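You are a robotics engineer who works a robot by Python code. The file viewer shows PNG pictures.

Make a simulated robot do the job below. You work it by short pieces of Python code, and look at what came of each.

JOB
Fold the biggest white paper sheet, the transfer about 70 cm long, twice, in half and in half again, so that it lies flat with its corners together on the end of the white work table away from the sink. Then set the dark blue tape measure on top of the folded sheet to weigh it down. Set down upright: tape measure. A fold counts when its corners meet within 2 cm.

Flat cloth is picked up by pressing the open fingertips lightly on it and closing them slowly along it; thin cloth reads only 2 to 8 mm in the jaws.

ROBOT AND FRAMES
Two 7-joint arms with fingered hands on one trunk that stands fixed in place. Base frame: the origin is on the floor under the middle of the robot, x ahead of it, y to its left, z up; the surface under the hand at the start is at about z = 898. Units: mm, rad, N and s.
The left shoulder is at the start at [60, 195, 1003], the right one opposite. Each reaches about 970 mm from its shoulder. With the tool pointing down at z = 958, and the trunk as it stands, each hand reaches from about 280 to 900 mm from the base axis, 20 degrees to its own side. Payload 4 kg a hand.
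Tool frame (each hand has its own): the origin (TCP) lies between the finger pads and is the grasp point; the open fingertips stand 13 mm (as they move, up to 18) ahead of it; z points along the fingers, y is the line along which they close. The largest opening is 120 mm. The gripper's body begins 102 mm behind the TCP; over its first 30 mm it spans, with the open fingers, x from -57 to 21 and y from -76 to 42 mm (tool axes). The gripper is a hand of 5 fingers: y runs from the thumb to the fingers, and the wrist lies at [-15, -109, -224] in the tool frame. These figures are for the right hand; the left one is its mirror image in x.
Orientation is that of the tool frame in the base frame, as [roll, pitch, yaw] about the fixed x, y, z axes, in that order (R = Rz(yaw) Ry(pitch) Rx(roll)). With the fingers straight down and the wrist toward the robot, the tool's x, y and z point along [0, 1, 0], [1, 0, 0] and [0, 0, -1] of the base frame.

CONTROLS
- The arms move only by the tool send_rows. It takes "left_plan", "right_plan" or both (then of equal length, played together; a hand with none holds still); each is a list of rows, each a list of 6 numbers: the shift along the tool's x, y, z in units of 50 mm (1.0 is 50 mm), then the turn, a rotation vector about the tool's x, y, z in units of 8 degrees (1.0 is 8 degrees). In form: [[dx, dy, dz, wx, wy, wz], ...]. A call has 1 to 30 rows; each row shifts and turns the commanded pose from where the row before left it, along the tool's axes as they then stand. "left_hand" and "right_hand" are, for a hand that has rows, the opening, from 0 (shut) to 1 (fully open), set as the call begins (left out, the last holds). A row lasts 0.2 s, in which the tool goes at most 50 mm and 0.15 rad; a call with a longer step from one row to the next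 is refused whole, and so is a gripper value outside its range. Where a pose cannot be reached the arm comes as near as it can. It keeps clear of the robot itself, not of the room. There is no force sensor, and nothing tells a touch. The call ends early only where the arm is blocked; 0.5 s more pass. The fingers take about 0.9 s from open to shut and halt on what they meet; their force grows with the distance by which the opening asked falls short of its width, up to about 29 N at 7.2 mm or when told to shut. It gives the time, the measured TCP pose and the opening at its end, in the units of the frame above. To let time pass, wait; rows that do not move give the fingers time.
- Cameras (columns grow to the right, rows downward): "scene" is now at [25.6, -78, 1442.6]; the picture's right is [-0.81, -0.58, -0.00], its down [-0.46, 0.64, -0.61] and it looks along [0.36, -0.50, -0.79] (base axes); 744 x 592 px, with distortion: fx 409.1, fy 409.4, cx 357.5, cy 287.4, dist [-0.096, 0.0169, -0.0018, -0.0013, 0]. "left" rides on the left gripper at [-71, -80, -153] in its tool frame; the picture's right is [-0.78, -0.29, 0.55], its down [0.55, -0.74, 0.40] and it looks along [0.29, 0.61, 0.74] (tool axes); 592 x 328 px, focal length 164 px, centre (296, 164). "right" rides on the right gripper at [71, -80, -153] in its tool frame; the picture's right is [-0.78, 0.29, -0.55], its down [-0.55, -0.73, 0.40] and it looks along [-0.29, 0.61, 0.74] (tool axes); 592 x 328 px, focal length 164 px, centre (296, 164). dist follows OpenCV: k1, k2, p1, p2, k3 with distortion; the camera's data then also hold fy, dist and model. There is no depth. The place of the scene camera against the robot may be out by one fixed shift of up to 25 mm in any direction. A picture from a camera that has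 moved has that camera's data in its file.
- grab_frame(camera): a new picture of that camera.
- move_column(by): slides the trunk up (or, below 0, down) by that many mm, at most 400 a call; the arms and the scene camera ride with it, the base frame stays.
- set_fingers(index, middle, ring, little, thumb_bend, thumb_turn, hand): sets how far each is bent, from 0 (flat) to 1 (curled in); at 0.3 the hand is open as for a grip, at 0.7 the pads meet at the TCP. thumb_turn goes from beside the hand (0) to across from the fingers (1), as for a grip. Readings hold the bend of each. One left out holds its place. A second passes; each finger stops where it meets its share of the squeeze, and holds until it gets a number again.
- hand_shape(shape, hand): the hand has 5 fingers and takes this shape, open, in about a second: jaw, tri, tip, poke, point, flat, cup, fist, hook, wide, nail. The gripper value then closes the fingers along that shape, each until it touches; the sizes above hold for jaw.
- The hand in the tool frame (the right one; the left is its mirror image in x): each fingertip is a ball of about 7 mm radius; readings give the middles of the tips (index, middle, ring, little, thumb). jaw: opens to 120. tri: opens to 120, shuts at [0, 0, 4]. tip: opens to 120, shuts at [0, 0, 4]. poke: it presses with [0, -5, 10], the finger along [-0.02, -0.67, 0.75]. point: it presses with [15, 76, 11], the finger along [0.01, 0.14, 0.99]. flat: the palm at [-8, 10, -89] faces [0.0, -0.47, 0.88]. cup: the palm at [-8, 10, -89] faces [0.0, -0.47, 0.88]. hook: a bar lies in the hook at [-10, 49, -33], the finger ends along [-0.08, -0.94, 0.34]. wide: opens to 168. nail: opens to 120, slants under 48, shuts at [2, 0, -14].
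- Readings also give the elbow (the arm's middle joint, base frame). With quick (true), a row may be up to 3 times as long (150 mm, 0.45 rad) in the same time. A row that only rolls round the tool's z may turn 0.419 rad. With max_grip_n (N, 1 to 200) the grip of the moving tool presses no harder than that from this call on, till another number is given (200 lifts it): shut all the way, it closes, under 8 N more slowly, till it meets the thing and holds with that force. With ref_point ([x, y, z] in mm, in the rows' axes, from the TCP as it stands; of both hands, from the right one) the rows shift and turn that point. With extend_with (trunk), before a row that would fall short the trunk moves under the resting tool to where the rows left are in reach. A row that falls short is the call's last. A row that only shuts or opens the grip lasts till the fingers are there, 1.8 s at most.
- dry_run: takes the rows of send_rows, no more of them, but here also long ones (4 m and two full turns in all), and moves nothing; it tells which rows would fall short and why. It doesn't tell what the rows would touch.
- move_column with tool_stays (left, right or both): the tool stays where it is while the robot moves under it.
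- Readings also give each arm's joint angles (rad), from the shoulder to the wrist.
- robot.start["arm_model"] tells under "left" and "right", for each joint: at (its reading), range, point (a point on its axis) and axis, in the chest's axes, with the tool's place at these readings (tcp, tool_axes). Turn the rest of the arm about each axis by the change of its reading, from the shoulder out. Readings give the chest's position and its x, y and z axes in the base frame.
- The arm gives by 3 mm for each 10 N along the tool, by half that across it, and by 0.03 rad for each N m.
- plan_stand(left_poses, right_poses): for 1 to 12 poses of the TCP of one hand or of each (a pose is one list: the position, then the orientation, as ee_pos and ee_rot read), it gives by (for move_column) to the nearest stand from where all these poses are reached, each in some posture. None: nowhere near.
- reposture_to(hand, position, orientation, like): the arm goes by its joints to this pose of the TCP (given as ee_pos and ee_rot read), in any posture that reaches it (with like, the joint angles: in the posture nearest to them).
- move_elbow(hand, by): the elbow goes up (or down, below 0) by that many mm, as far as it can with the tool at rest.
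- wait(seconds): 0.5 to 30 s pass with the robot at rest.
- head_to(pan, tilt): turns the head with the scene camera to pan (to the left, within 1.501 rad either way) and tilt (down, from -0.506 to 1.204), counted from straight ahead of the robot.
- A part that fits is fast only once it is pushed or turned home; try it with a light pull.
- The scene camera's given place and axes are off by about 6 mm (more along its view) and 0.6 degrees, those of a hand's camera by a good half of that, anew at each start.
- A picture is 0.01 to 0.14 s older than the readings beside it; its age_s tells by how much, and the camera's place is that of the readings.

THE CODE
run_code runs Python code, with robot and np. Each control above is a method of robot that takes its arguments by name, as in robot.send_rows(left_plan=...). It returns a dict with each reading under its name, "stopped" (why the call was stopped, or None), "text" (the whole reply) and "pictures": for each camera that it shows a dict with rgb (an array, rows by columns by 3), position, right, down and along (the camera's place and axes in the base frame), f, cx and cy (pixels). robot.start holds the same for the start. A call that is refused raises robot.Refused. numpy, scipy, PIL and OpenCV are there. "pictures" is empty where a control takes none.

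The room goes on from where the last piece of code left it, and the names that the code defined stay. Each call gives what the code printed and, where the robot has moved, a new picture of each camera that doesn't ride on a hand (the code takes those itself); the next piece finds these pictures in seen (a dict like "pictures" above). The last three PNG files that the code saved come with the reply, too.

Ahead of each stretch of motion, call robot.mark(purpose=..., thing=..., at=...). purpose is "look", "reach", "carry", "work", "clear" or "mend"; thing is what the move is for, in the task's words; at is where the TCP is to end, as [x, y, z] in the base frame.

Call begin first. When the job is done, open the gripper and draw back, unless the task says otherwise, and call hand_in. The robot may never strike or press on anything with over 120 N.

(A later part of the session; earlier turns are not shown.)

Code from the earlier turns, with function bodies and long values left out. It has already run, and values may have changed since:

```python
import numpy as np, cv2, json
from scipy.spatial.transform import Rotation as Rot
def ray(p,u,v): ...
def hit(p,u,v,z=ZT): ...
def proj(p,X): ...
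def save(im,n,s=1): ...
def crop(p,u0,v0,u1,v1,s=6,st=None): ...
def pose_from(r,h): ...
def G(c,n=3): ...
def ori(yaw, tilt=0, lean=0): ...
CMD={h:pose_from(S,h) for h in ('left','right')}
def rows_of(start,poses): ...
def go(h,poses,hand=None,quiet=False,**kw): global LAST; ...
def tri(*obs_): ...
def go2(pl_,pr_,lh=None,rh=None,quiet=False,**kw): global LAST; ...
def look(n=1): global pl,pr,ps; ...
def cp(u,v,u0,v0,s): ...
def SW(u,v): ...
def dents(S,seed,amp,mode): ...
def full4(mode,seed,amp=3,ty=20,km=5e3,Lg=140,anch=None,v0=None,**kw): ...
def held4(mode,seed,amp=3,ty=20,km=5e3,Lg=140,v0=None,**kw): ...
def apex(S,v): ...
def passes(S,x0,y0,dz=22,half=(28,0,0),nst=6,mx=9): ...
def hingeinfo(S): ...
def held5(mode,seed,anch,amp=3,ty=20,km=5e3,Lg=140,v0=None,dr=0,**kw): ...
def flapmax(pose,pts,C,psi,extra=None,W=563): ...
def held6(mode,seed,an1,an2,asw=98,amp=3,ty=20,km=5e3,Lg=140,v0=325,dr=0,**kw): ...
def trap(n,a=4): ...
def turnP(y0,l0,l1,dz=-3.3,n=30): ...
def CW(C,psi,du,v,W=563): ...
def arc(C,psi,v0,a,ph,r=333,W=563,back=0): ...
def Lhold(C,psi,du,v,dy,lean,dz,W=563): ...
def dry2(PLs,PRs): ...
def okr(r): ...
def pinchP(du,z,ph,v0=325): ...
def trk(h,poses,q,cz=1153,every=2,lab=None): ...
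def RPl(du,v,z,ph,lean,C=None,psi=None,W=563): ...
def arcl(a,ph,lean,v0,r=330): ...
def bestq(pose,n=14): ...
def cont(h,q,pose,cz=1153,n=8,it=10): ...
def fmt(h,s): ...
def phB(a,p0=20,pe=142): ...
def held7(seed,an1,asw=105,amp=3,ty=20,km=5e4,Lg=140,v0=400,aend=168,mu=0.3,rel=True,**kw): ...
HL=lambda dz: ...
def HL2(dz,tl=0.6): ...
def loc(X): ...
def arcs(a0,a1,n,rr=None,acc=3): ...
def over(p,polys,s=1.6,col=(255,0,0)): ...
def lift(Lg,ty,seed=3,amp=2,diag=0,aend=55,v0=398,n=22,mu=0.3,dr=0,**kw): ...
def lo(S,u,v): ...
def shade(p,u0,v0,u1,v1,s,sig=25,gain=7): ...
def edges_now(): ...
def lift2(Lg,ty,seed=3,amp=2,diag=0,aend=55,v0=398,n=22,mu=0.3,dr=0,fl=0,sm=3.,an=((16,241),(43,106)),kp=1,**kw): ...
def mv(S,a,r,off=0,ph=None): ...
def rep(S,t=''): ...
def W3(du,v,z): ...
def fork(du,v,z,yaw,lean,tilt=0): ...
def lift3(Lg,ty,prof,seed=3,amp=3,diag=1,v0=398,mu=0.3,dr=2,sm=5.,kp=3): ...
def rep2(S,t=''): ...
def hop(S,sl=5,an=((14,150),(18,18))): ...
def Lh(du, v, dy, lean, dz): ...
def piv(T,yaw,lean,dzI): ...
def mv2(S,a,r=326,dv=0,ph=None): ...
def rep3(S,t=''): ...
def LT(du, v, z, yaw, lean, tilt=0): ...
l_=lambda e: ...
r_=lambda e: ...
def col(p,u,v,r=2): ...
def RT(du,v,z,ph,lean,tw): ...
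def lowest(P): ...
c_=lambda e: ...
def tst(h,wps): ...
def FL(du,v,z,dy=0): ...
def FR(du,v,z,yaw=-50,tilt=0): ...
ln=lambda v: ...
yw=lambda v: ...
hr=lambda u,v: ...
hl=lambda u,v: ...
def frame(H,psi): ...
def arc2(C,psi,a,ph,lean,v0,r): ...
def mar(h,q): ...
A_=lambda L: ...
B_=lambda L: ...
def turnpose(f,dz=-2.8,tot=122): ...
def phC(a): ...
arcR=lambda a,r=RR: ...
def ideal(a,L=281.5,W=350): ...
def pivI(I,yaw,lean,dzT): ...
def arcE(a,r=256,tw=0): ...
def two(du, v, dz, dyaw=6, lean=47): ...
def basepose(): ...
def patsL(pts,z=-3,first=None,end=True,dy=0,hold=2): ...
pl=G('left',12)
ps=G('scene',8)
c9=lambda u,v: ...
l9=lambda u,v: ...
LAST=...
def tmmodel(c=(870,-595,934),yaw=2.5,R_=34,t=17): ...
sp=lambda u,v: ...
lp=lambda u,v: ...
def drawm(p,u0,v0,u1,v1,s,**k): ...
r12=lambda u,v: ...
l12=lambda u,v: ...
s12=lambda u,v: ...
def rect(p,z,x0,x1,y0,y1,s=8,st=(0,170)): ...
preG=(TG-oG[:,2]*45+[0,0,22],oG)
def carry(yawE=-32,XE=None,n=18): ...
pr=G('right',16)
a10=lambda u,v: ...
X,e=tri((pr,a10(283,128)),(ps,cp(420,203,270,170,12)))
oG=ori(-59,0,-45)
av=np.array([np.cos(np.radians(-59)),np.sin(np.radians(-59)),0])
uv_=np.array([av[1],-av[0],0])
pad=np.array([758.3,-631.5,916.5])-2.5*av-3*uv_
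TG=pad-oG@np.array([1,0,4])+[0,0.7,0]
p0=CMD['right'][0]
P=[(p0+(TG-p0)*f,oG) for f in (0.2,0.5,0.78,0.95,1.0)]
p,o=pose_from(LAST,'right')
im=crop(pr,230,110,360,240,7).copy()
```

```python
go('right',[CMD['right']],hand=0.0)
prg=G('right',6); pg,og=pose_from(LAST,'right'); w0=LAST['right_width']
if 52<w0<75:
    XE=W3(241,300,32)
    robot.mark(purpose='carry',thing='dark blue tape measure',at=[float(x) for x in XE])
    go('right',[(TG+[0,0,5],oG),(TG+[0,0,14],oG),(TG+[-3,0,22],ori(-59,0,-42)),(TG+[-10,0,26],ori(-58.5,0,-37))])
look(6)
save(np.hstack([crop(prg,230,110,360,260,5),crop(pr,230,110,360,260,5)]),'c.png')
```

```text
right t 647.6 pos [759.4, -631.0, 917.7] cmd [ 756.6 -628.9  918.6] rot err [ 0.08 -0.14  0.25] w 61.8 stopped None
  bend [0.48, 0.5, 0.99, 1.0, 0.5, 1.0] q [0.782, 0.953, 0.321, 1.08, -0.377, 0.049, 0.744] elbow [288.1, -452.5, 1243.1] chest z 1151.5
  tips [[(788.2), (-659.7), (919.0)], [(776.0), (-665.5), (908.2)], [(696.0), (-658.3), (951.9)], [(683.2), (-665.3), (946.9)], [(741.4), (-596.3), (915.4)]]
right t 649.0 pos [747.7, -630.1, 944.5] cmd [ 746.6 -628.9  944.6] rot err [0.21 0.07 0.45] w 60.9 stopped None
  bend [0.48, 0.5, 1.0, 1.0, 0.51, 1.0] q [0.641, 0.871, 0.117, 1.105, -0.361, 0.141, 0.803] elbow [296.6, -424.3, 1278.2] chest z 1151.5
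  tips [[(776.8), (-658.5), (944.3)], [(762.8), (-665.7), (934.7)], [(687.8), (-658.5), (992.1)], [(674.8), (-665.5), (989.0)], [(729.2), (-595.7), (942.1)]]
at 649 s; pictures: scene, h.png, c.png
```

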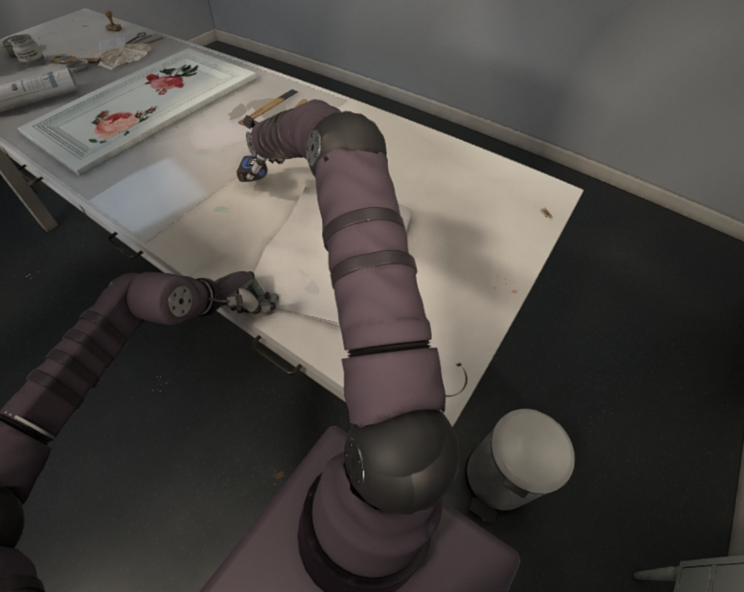

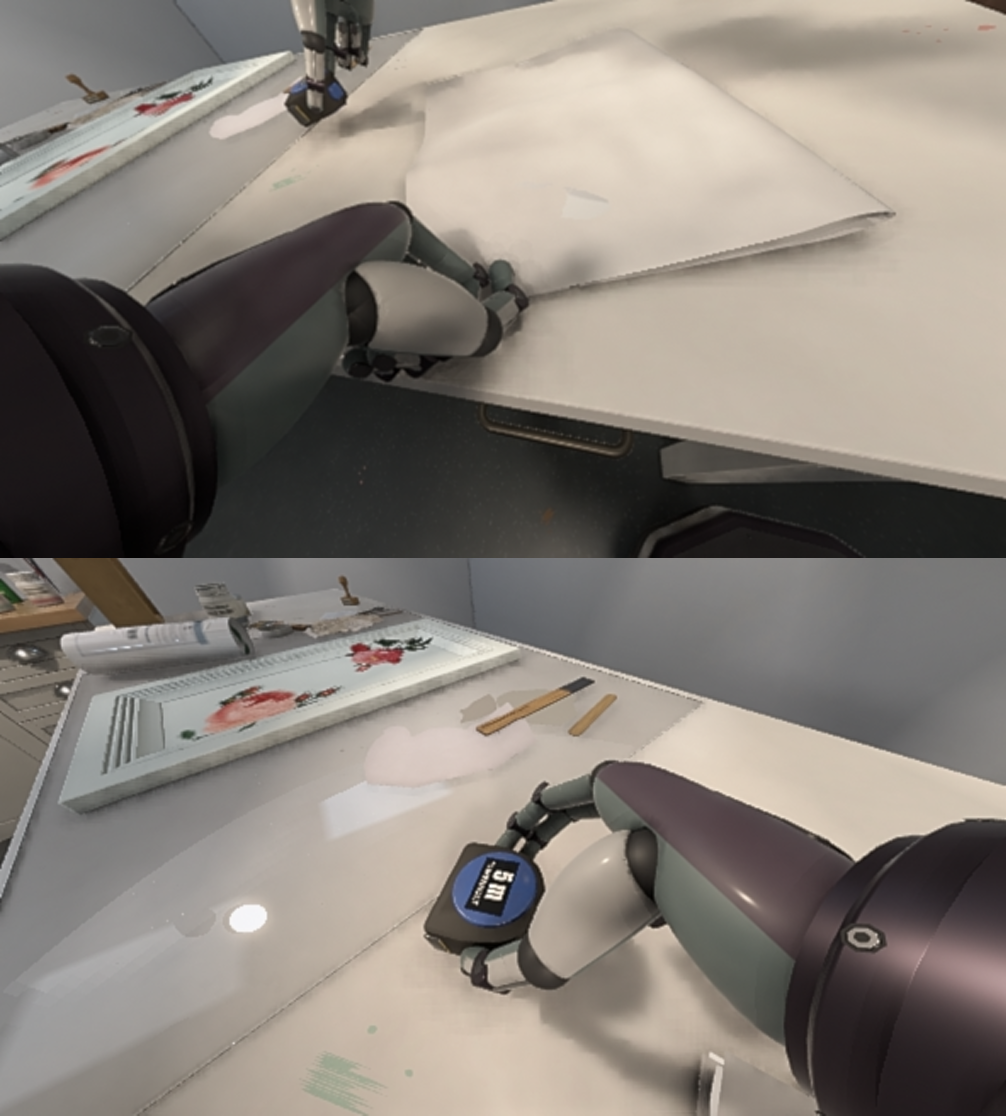

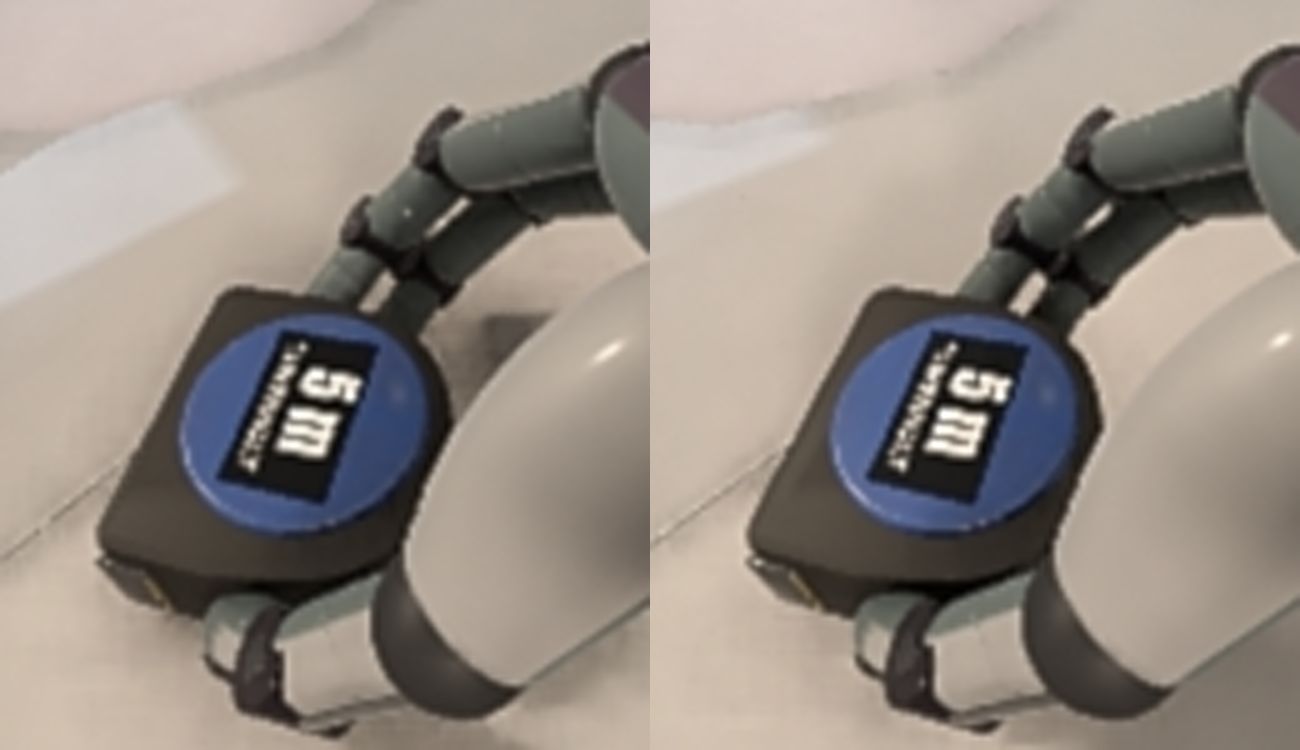

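```python
pr=G('right',16)
save(crop(pr,385,275,480,328,11,(90,215)),'a.png')
save(rect(prg,931,700,830,-690,-560,7),'b.png')
c5=lambda u,v: cp(u,v,230,110,5)
Lc=[hit(prg,*c5(*a),932) for a in [(282,332),(378,349),(328,505),(216,480)]]
print(np.round(Lc,1)); 
for i,j in ((3,0),(2,1)): d=Lc[j]-Lc[i]; print('long',np.degrees(np.arctan2(d[1],d[0])),np.linalg.norm(d))
for i,j in ((0,1),(3,2)): d=Lc[j]-Lc[i]; print('short',np.degrees(np.arctan2(d[1],d[0])),np.linalg.norm(d))
Bs=[hit(prg,*c5(*a),927) for a in [(100,532),(160,412),(215,300)]]; d=Bs[2]-Bs[0]; print(np.round(Bs,1),np.degrees(np.arctan2(d[1],d[0])))
print(pg,og)
```

```text
[[ 777.7 -643.1  932. ]
 [ 757.5 -654.3  932. ]
 [ 738.1 -622.1  932. ]
 [ 758.8 -610.   932. ]]
long -60.25456427621538 38.180126686318275
long -58.962359153020685 37.59173060472832
short -151.14377075870152 23.108622850553143
short -149.68210730157176 23.954778826887996
[[ 770.5 -586.8  927. ]
 [ 785.4 -611.8  927. ]
 [ 802.6 -640.2  927. ]] -58.909788422545084
[ 759.4 -631.   917.7] [[ 0.6098  0.5132  0.604 ]
 [ 0.3614 -0.8582  0.3645]
 [ 0.7054 -0.004  -0.7088]]
at 649 s; pictures: a.png, b.png
```

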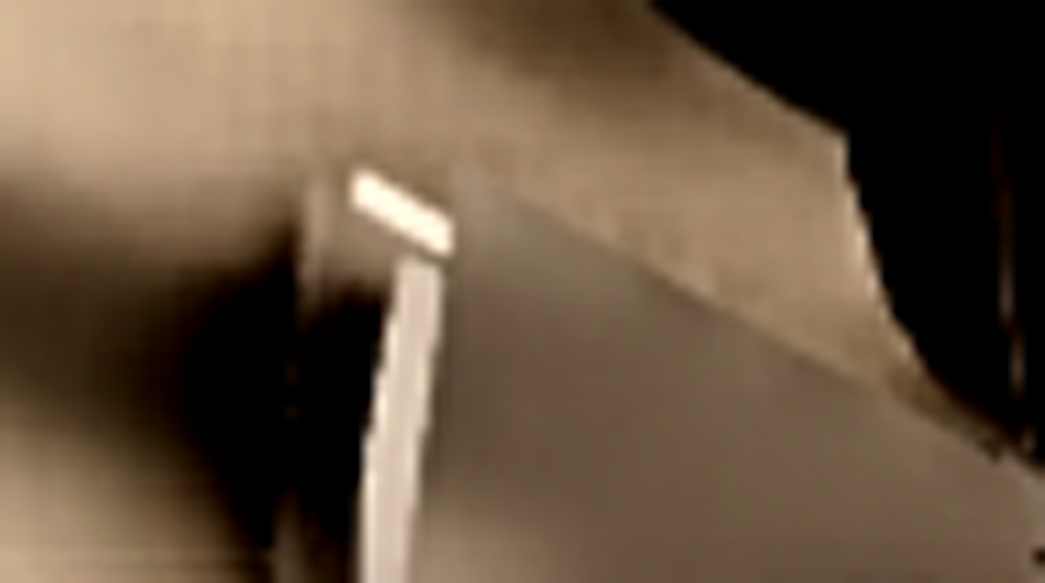

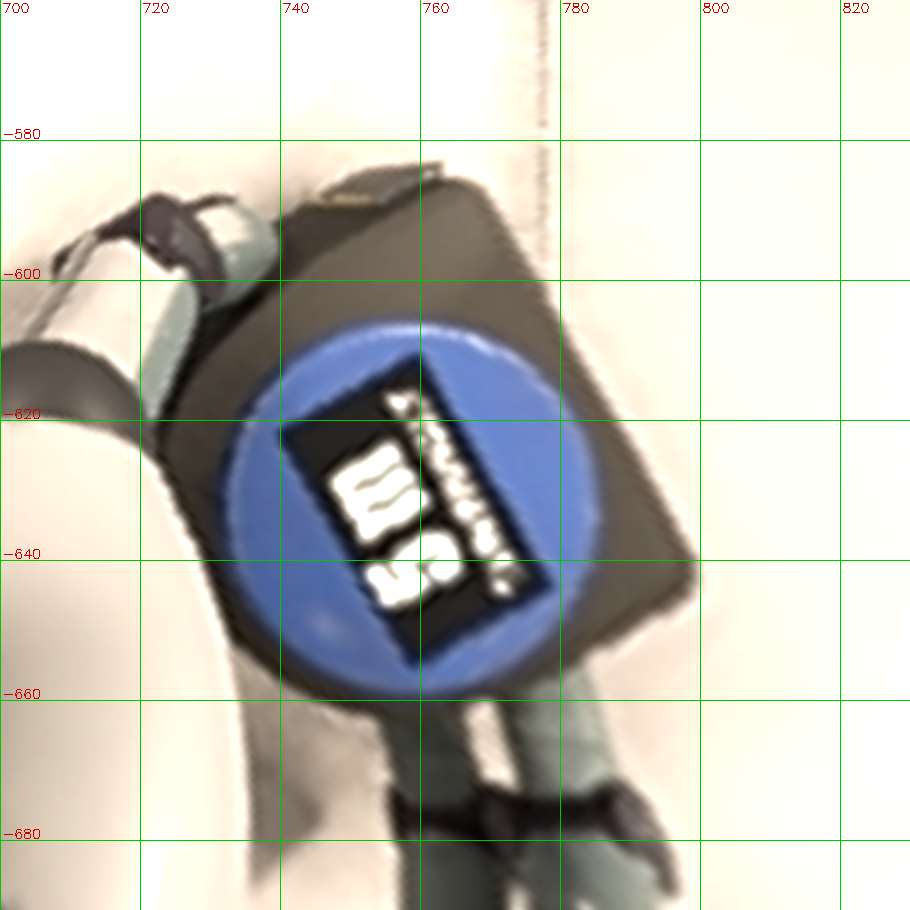

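```python
a11=lambda u,v: cp(u,v,385,275,11)
for k,uv,zs in (('B',(312,178),(0,2)),('A',(355,172),(3,8)),('D',(400,258),(4,10,15)),('C',(460,168),(15,20,25))):
    print(k,[loc(hit(pr,*a11(*uv),899+z)).round(0).tolist() for z in zs])
yawE=-48; oE=ori(yawE,0,45)
hx=np.array([np.cos(np.radians(yawE+90)),np.sin(np.radians(yawE+90)),0])
XE=W3(236,299,34)+3.7*hx+oE[:,1]*1+[-1.5,1,0]
robot.mark(purpose='carry',thing='dark blue tape measure',at=[float(x) for x in XE])
a=CMD['right'][0]; b=XE+[0,0,38]; P=[]
for f in trap(17,3):
    p=a+(b-a)*f; p[2]=a[2]+(b[2]-a[2])*np.sin(np.pi/2*min(1,f/0.5))
    P.append((p,ori(-58.5+(yawE+58.5)*f,0,-37+82*f)))
print(tst('right',P+[(XE,oE)]))
go('right',P)
look(8)
save(np.hstack([crop(pr,230,110,360,260,5),crop(pl,200,0,330,150,5)]),'c.png')
```

```text
B [[282.0, 349.0, 0.0], [283.0, 348.0, 2.0]]
A [[280.0, 350.0, 3.0], [282.0, 348.0, 8.0]]
D [[277.0, 345.0, 4.0], [279.0, 344.0, 10.0], [282.0, 342.0, 15.0]]
C [[278.0, 351.0, 15.0], [280.0, 349.0, 20.0], [283.0, 348.0, 25.0]]
every row is in reach
right t 653.0 pos [554.2, -632.1, 971.5] cmd [ 554.4 -630.4  971. ] rot err [ 0.36 -0.21  0.04] w 60.2 stopped None
  bend [0.48, 0.5, 1.0, 1.0, 0.51, 0.99] q [-0.18, 0.96, -0.932, 1.597, -1.056, 0.604, 1.126] elbow [362.6, -237.0, 1332.3] chest z 1149.6
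  tips [[(583.0), (-660.3), (961.1)], [(572.3), (-668.3), (973.9)], [(579.1), (-601.9), (1043.4)], [(574.2), (-604.4), (1057.8)], [(527.0), (-604.1), (967.1)]]
at 653 s; pictures: scene, h.png, c.png
```

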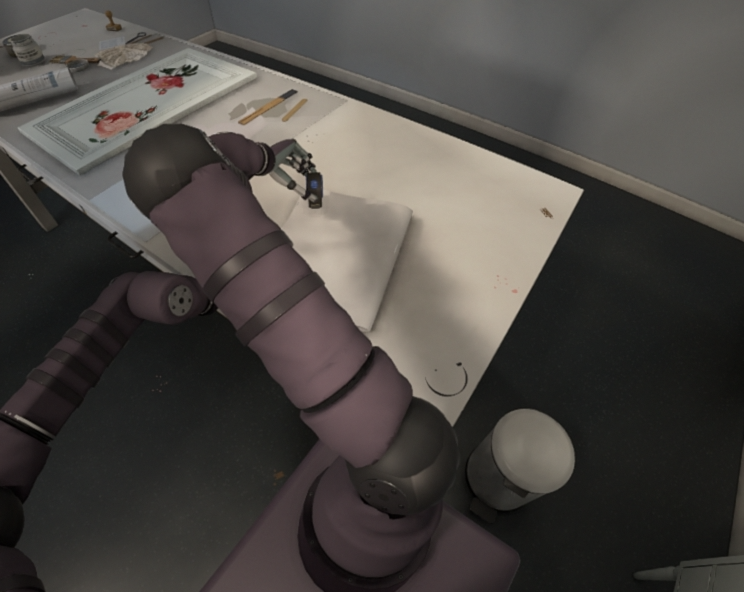

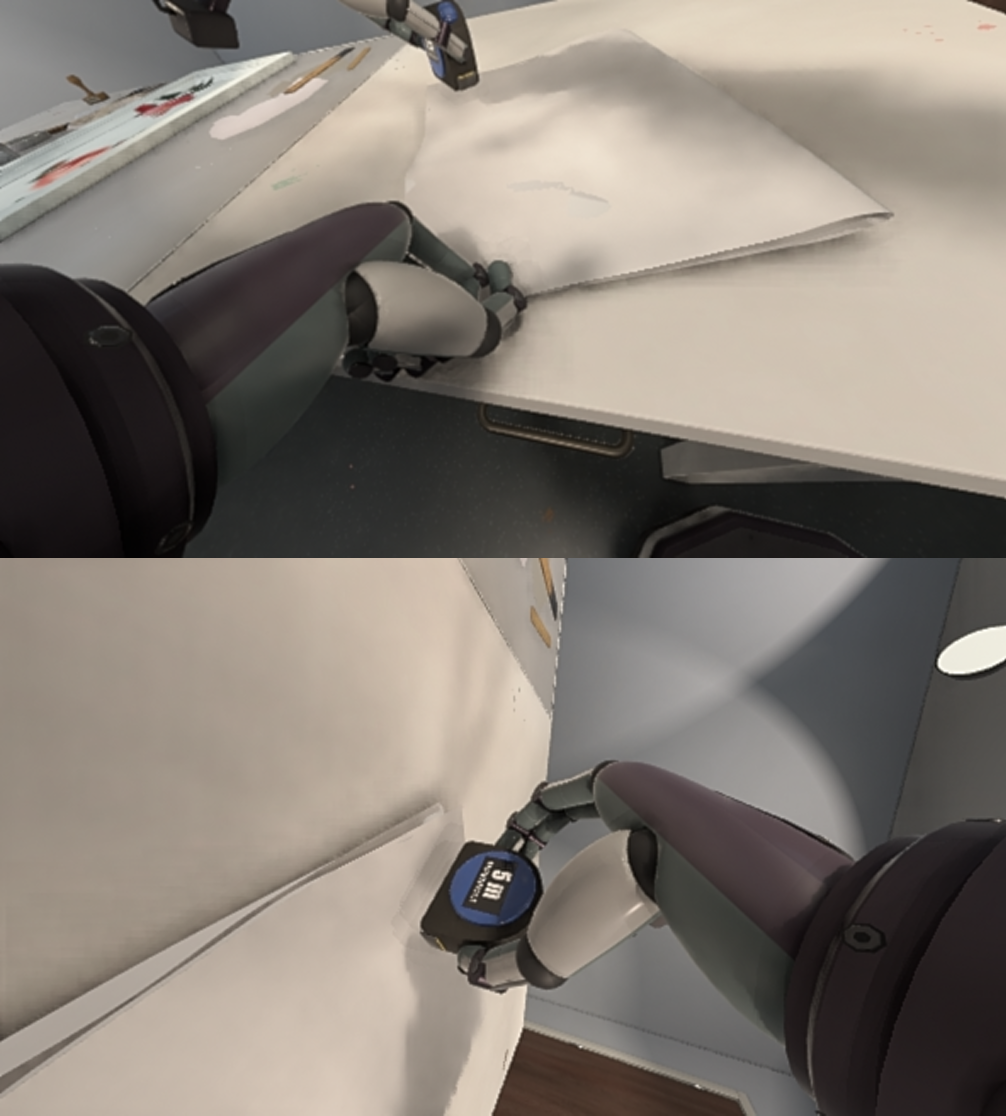

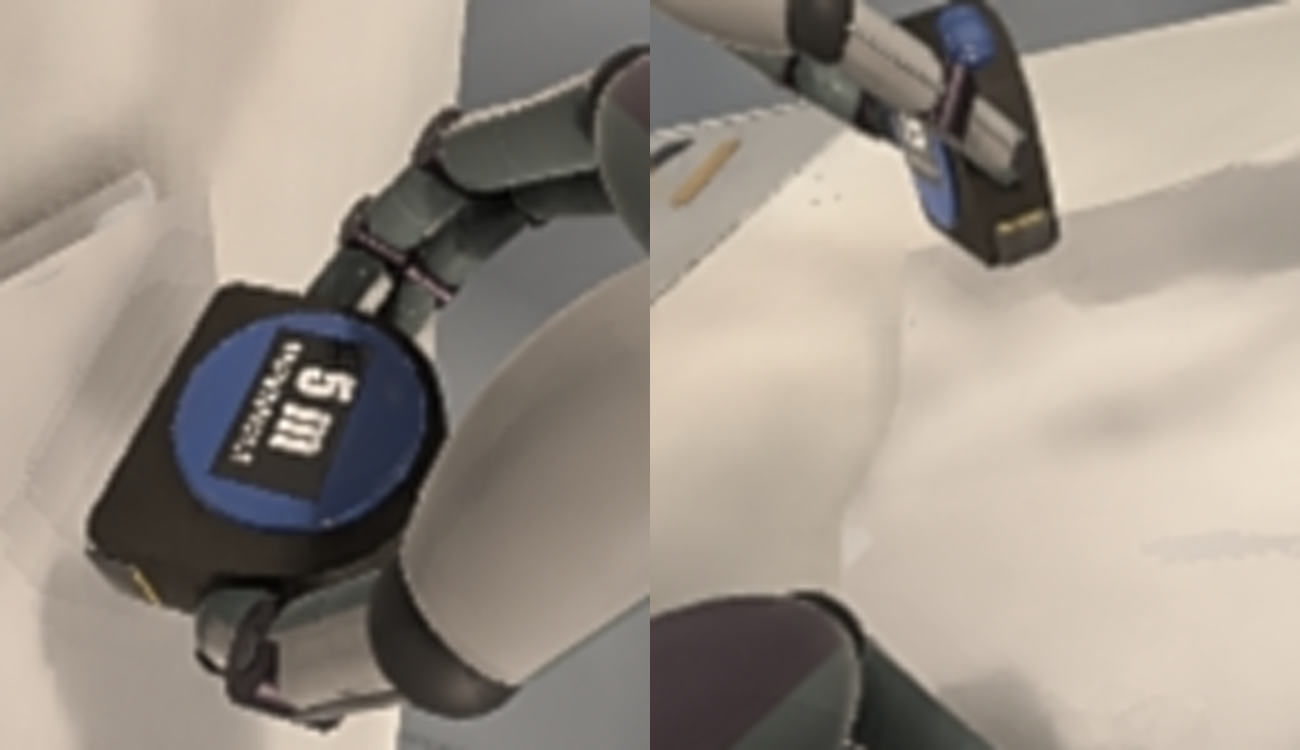

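```python
p,o=pose_from(LAST,'right')
nh=o@og.T@np.array([0,0,1.])   # label normal now
def onplane(pic,uv,X0,n):
    d=ray(pic,*uv); c=np.array(pic['position']); return c+d*((X0-c)@n)/(d@n)
X0=p+nh*(927-pg[2])
B=[onplane(pr,c5(*a),X0,nh) for a in [(88,523),(152,402),(214,292)]]
print(nh.round(3),np.round(B,1)); d=B[2]-B[0]; sl=np.degrees(np.arcsin(d[2]/np.linalg.norm(d))); print('base slope front->back',sl,'base z',np.mean([b[2] for b in B]),'tcp',p[2])
L=[onplane(pr,c5(*a),p+nh*(932-pg[2]),nh) for a in [(277,328),(373,347),(318,502),(208,474)]]
for i,j in ((3,0),(2,1)): d=L[j]-L[i]; print('label slope',np.degrees(np.arcsin(d[2]/np.linalg.norm(d))))
print(loc(np.mean(B,0)-nh*13))
```

```text
[ 0.744  0.668 -0.001] [[ 541.  -603.6  933.5]
 [ 561.1 -625.9  933.7]
 [ 583.7 -651.   935. ]]
base slope front->back 1.3629771272296436 base z 934.0908482347635 tcp 971.5
label slope 1.6245169556775323
label slope 0.7413851027891437
[235.0681 301.2386  35.1065]
at 653 s; pictures: none, as the robot has not moved
```

```python
oE2=Rot.from_rotvec(nh/np.linalg.norm(nh)*np.radians(1.2)).as_matrix()@oE
xy=CMD['right'][0][:2]
robot.mark(purpose='carry',thing='dark blue tape measure',at=[float(xy[0]),float(xy[1]),936.])
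P=[(np.r_[xy,z],oE2) for z in (965,957,950,944,939.5,936.5)]
go('right',P)
look(10)
save(np.hstack([crop(pr,210,110,360,260,5),crop(pl,200,0,330,150,5)]),'c.png')
p,o=pose_from(LAST,'right')
```

```text
right t 654.9 pos [554.4, -631.5, 937.2] cmd [ 554.4 -630.4  936.5] rot err [ 0.25 -0.05  0.08] w 60.3 stopped None
  bend [0.48, 0.49, 1.0, 1.0, 0.51, 1.0] q [-0.141, 1.021, -0.913, 1.574, -1.047, 0.578, 1.152] elbow [373.0, -236.1, 1310.6] chest z 1149.6
  tips [[(583.1), (-659.5), (926.0)], [(572.6), (-667.8), (938.9)], [(580.0), (-602.4), (1009.3)], [(575.3), (-605.1), (1023.7)], [(525.9), (-604.2), (935.3)]]
at 655 s; pictures: scene, h.png, c.png
```

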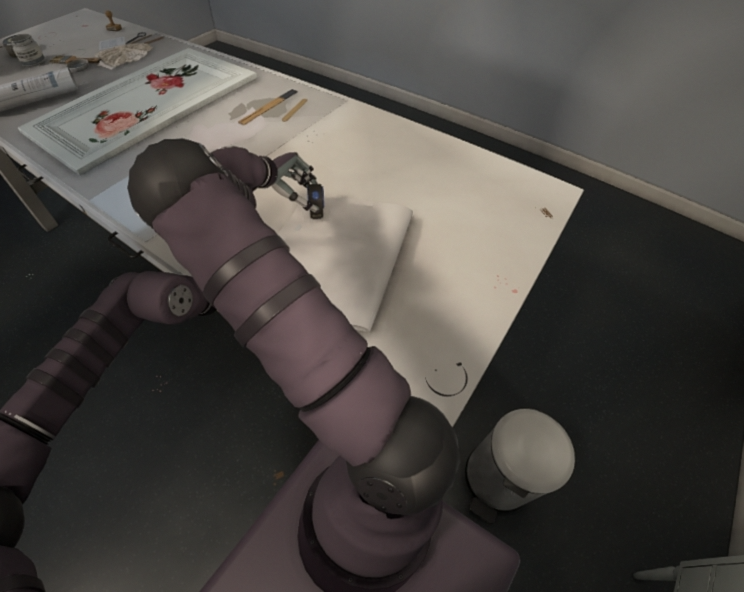

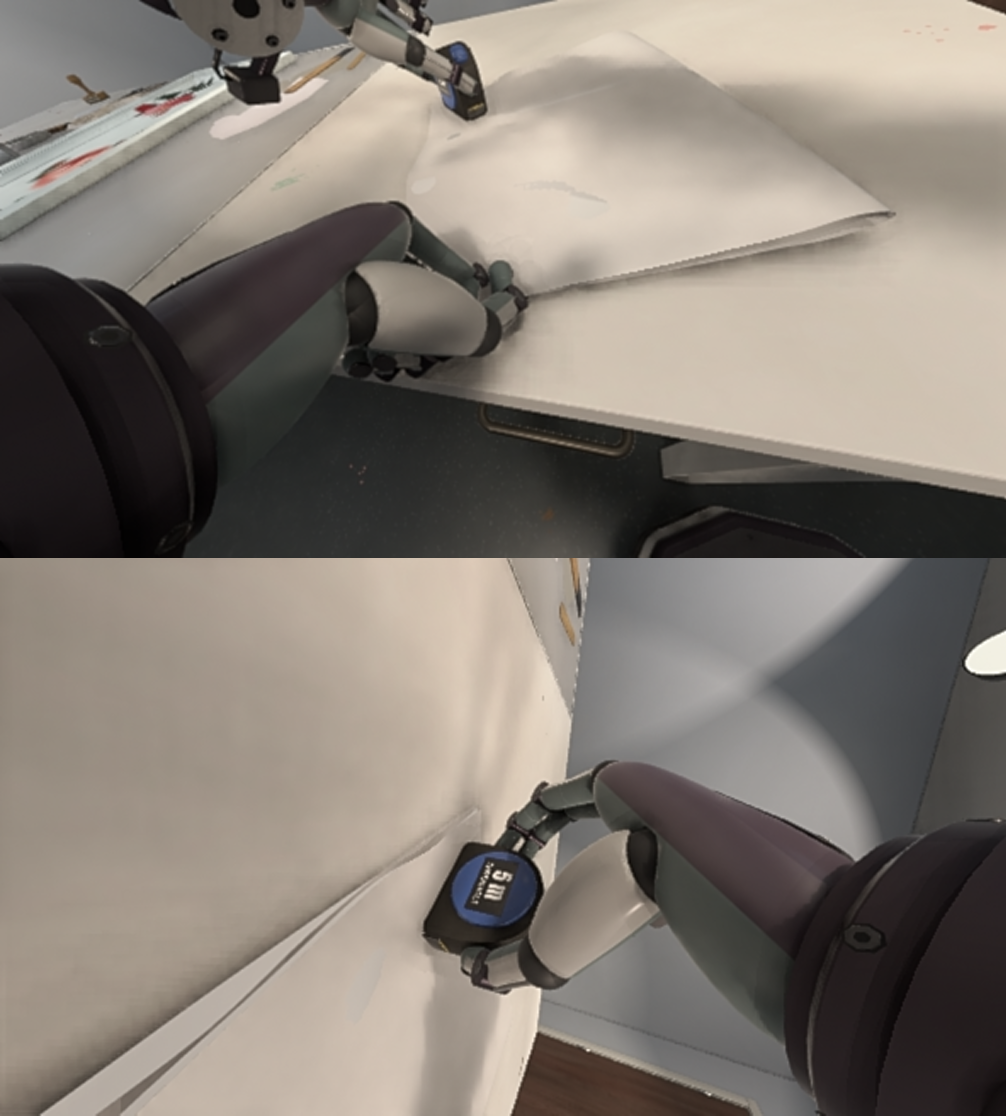

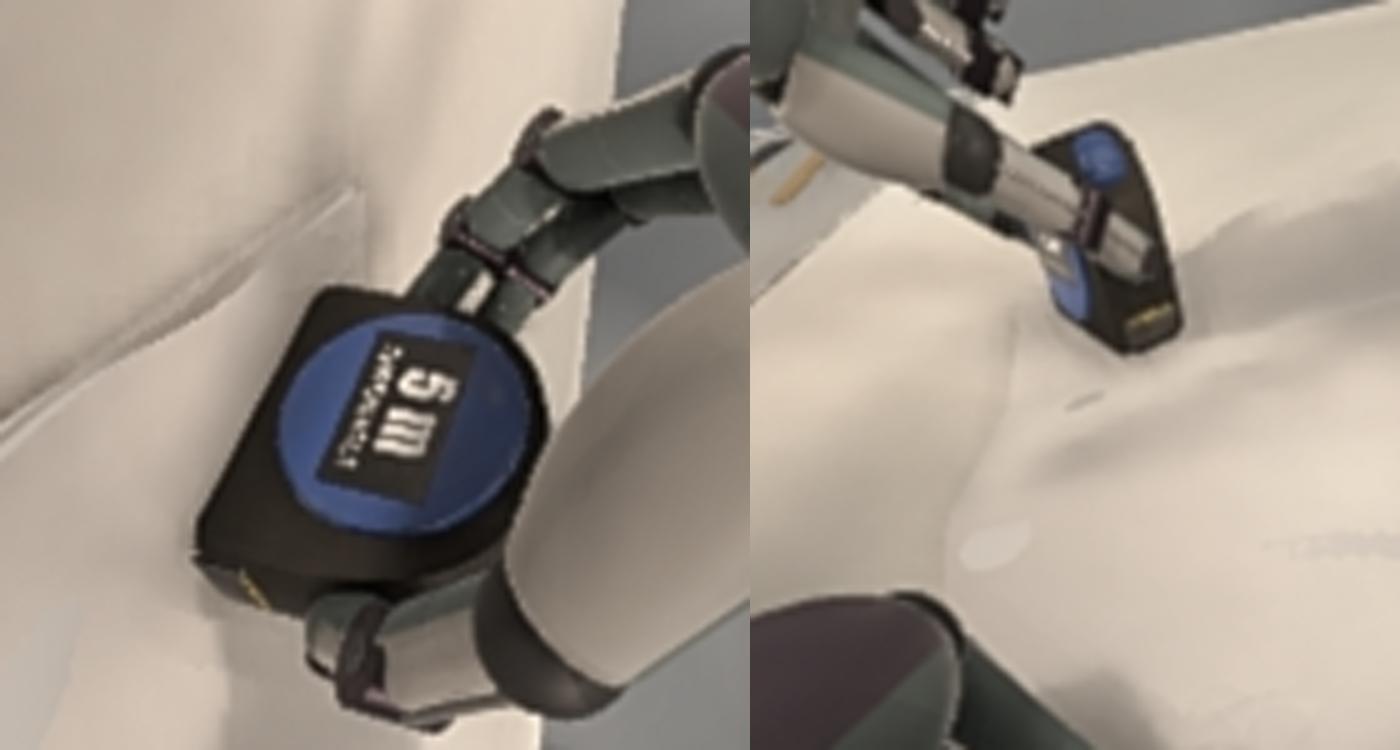

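```python
pr=G('right',16)
save(crop(pr,225,130,305,200,14,(120,215)),'a.png')
save(crop(pr,0,150,260,328,4,(90,225)),'b.png')
a14=lambda u,v: cp(u,v,225,130,14)
print(pr['position'])
```

```text
[ 617.2263 -466.484   995.8302]
at 655 s; pictures: a.png, b.png
```

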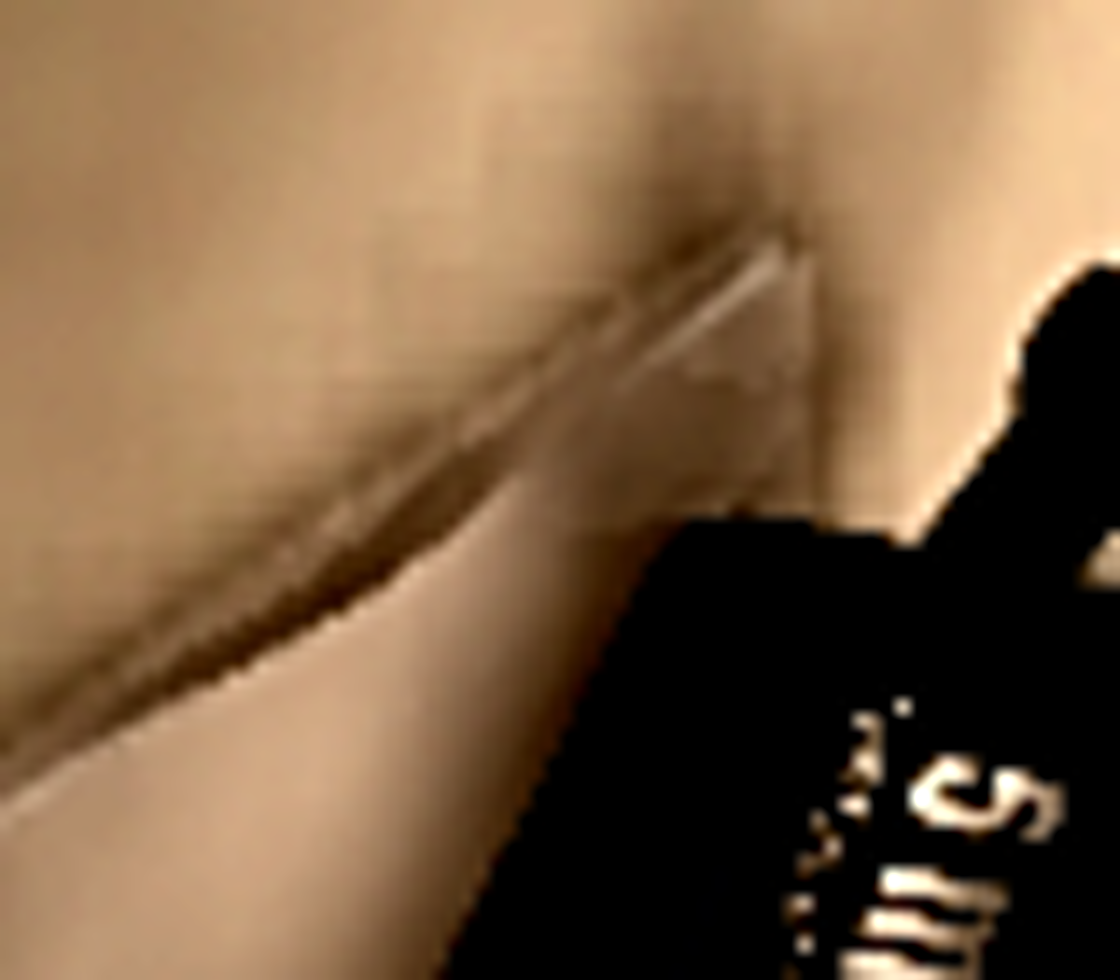

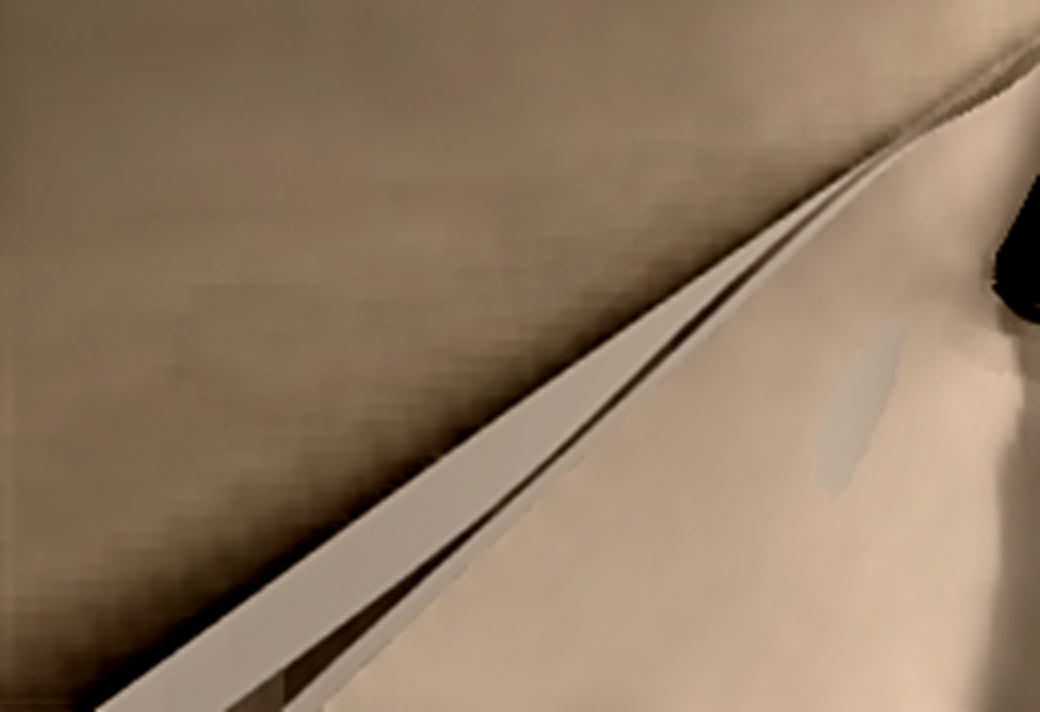

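```python
robot.mark(purpose='clear',thing='dark blue tape measure',at=[float(a) for a in (np.r_[xy,935]-oE2[:,2]*110+[0,0,40])])
go('right',[(np.r_[xy,935.2],oE2)])
go('right',[CMD['right']]*3,hand=0.76)
look(8)
save(np.hstack([crop(pr,210,110,360,260,5),crop(pl,200,0,330,150,5)]),'c.png')
```

```text
right t 655.6 pos [556.9, -631.7, 935.6] cmd [ 554.4 -630.4  935.2] rot err [ 0.34 -0.11  0.  ] w 60.3 stopped None
  bend [0.48, 0.49, 1.0, 1.0, 0.51, 1.0] q [-0.138, 1.025, -0.911, 1.569, -1.045, 0.579, 1.152] elbow [374.2, -235.5, 1310.7] chest z 1149.7
  tips [[(585.6), (-659.7), (924.3)], [(575.1), (-668.0), (937.2)], [(582.7), (-602.7), (1007.7)], [(578.0), (-605.4), (1022.1)], [(528.4), (-604.4), (933.8)]]
right t 657.5 pos [556.1, -632.5, 935.1] cmd [ 554.4 -630.4  935.2] rot err [0.23 0.01 0.12] w 90.4 stopped None
  bend [0.39, 0.4, 0.95, 0.96, 0.4, 0.99] q [-0.138, 1.023, -0.909, 1.569, -1.045, 0.578, 1.152] elbow [374.2, -235.5, 1310.7] chest z 1149.6
  tips [[(593.1), (-670.5), (923.9)], [(584.7), (-677.1), (938.0)], [(571.5), (-605.8), (999.3)], [(569.0), (-608.5), (1012.5)], [(518.7), (-594.8), (933.2)]]
at 657 s; pictures: scene, h.png, c.png
```

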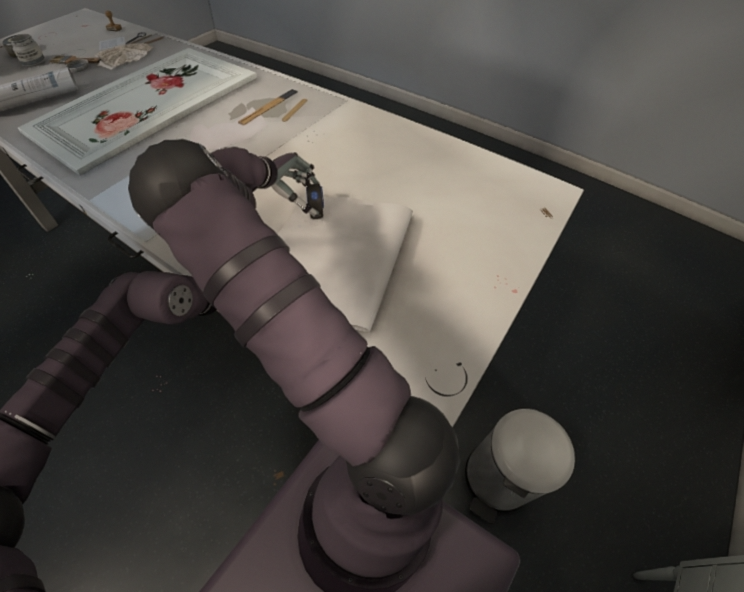

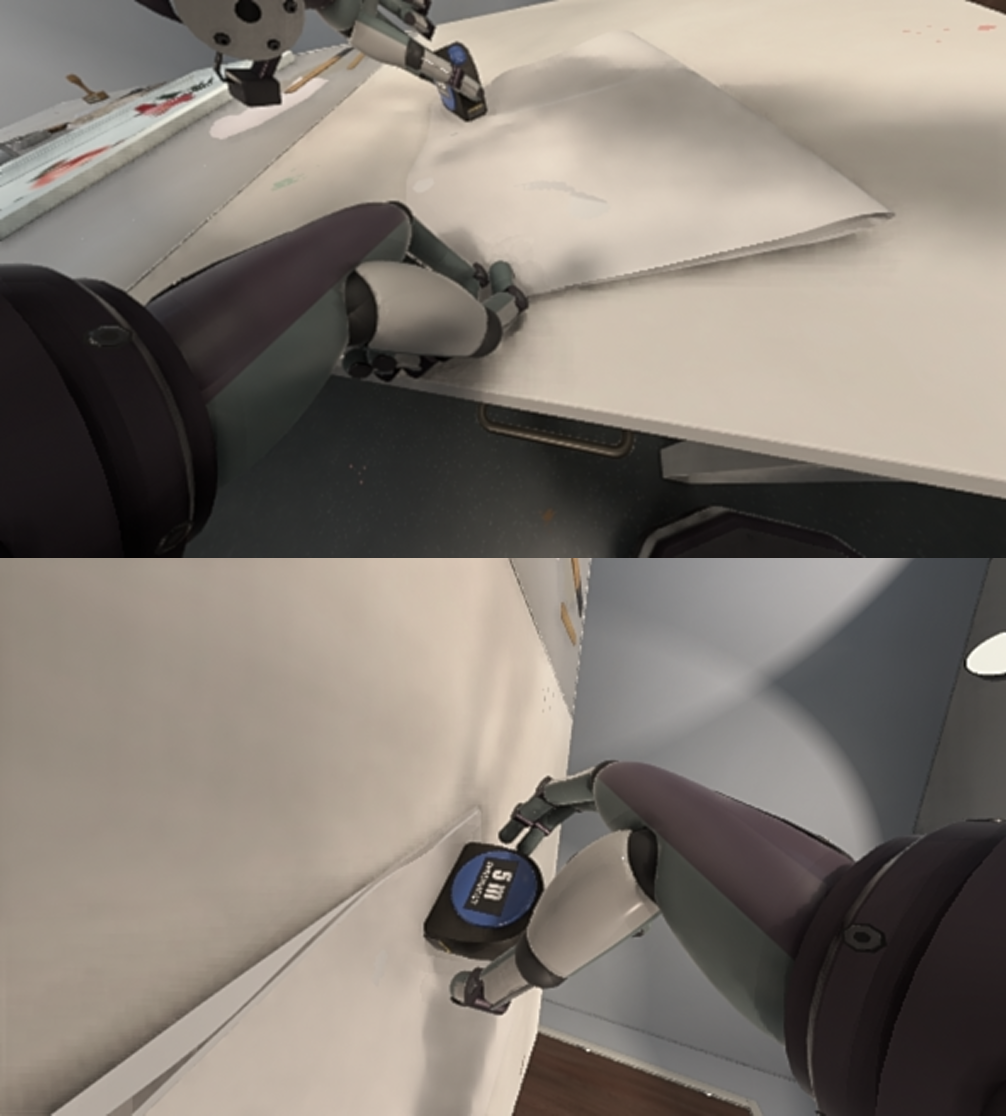

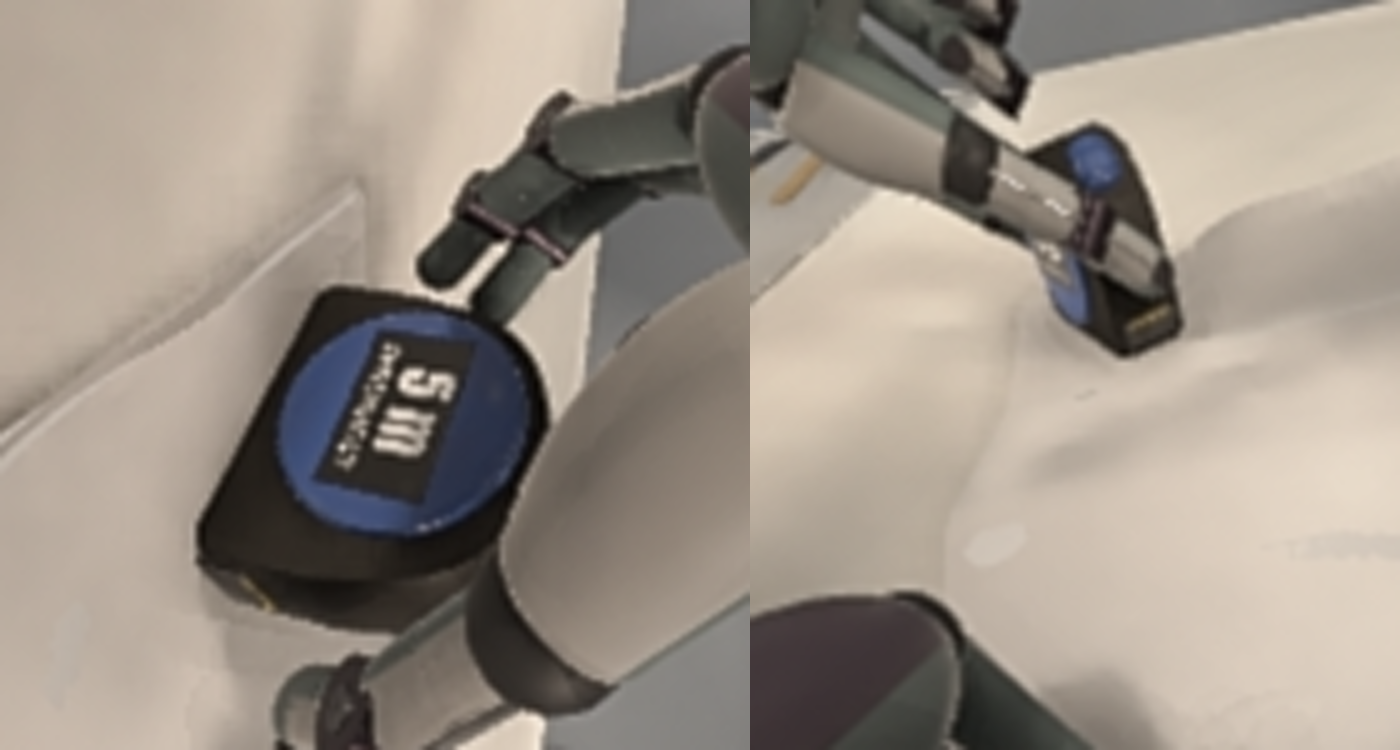

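```python
pR,oR=CMD['right']; pL,oL=CMD['left']
zR=oR[:,2]
PRr=[(pR-zR*d+[0,0,u],oR) for d,u in ((8,0),(24,0),(46,2),(68,8),(86,18),(98,30),(104,38))]
PLl=[(pL+np.array(d),oL) for d in ([0,0,5],[0,0,14],[0,0,28],[0,2,48],[-2,14,72],[-4,32,90],[-5,42,96])]
robot.mark(purpose='clear',thing='folded sheet and tape measure',at=[float(a) for a in PRr[-1][0]])
r=robot.dry_run(left_plan=rows_of(CMD['left'],PLl),right_plan=rows_of(CMD['right'],PRr)); print(r['text'][:300])
if okr(r):
    go2(PLl,PRr)
    look(10)
    save(crop(ps,230,150,430,350,5,(60,215)),'s.png')
```

```text
every row is in reach
left fingertips at the last pose, as now bent (base frame): [[456.0, -283.0, 1040.0], [465.0, -274.0, 1034.0], [477.0, -264.0, 1034.0], [489.0, -259.0, 1033.0], [444.0, -333.0, 1004.0]]
right fingertips at the last pose, as now bent (base frame): [[649.0, -621.0, 1035.0], [639.
left t 659.5 pos [437.7, -300.7, 976.0] cmd [ 438.4 -302.1  972.9] rot err [-0.09  0.05 -0.14] w 0.0 stopped None
  bend [1.0, 1.0, 1.0, 1.0, 0.97, 0.85] q [0.12, 1.602, 1.335, 1.438, 1.677, -0.941, -2.791] elbow [413.3, 193.1, 1132.1] chest z 1149.6
  tips [[(455.3), (-283.2), (1040.7)], [(463.3), (-273.6), (1036.0)], [(476.5), (-264.4), (1035.6)], [(488.3), (-258.2), (1033.6)], [(442.6), (-333.1), (1004.1)]]
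right t 659.5 pos [611.1, -583.4, 1046.8] cmd [ 610.1 -582.3 1046.7] rot err [0.23 0.01 0.12] w 90.4 stopped None
  bend [0.39, 0.4, 0.95, 0.96, 0.4, 0.99] q [-0.195, 0.895, -0.78, 1.37, -0.923, 0.887, 0.881] elbow [350.5, -234.3, 1348.5] chest z 1149.6
  tips [[(648.1), (-621.4), (1035.6)], [(639.7), (-628.0), (1049.7)], [(626.5), (-556.7), (1111.0)], [(624.0), (-559.4), (1124.2)], [(573.7), (-545.7), (1044.9)]]
at 659 s; pictures: scene, h.png, s.png
```

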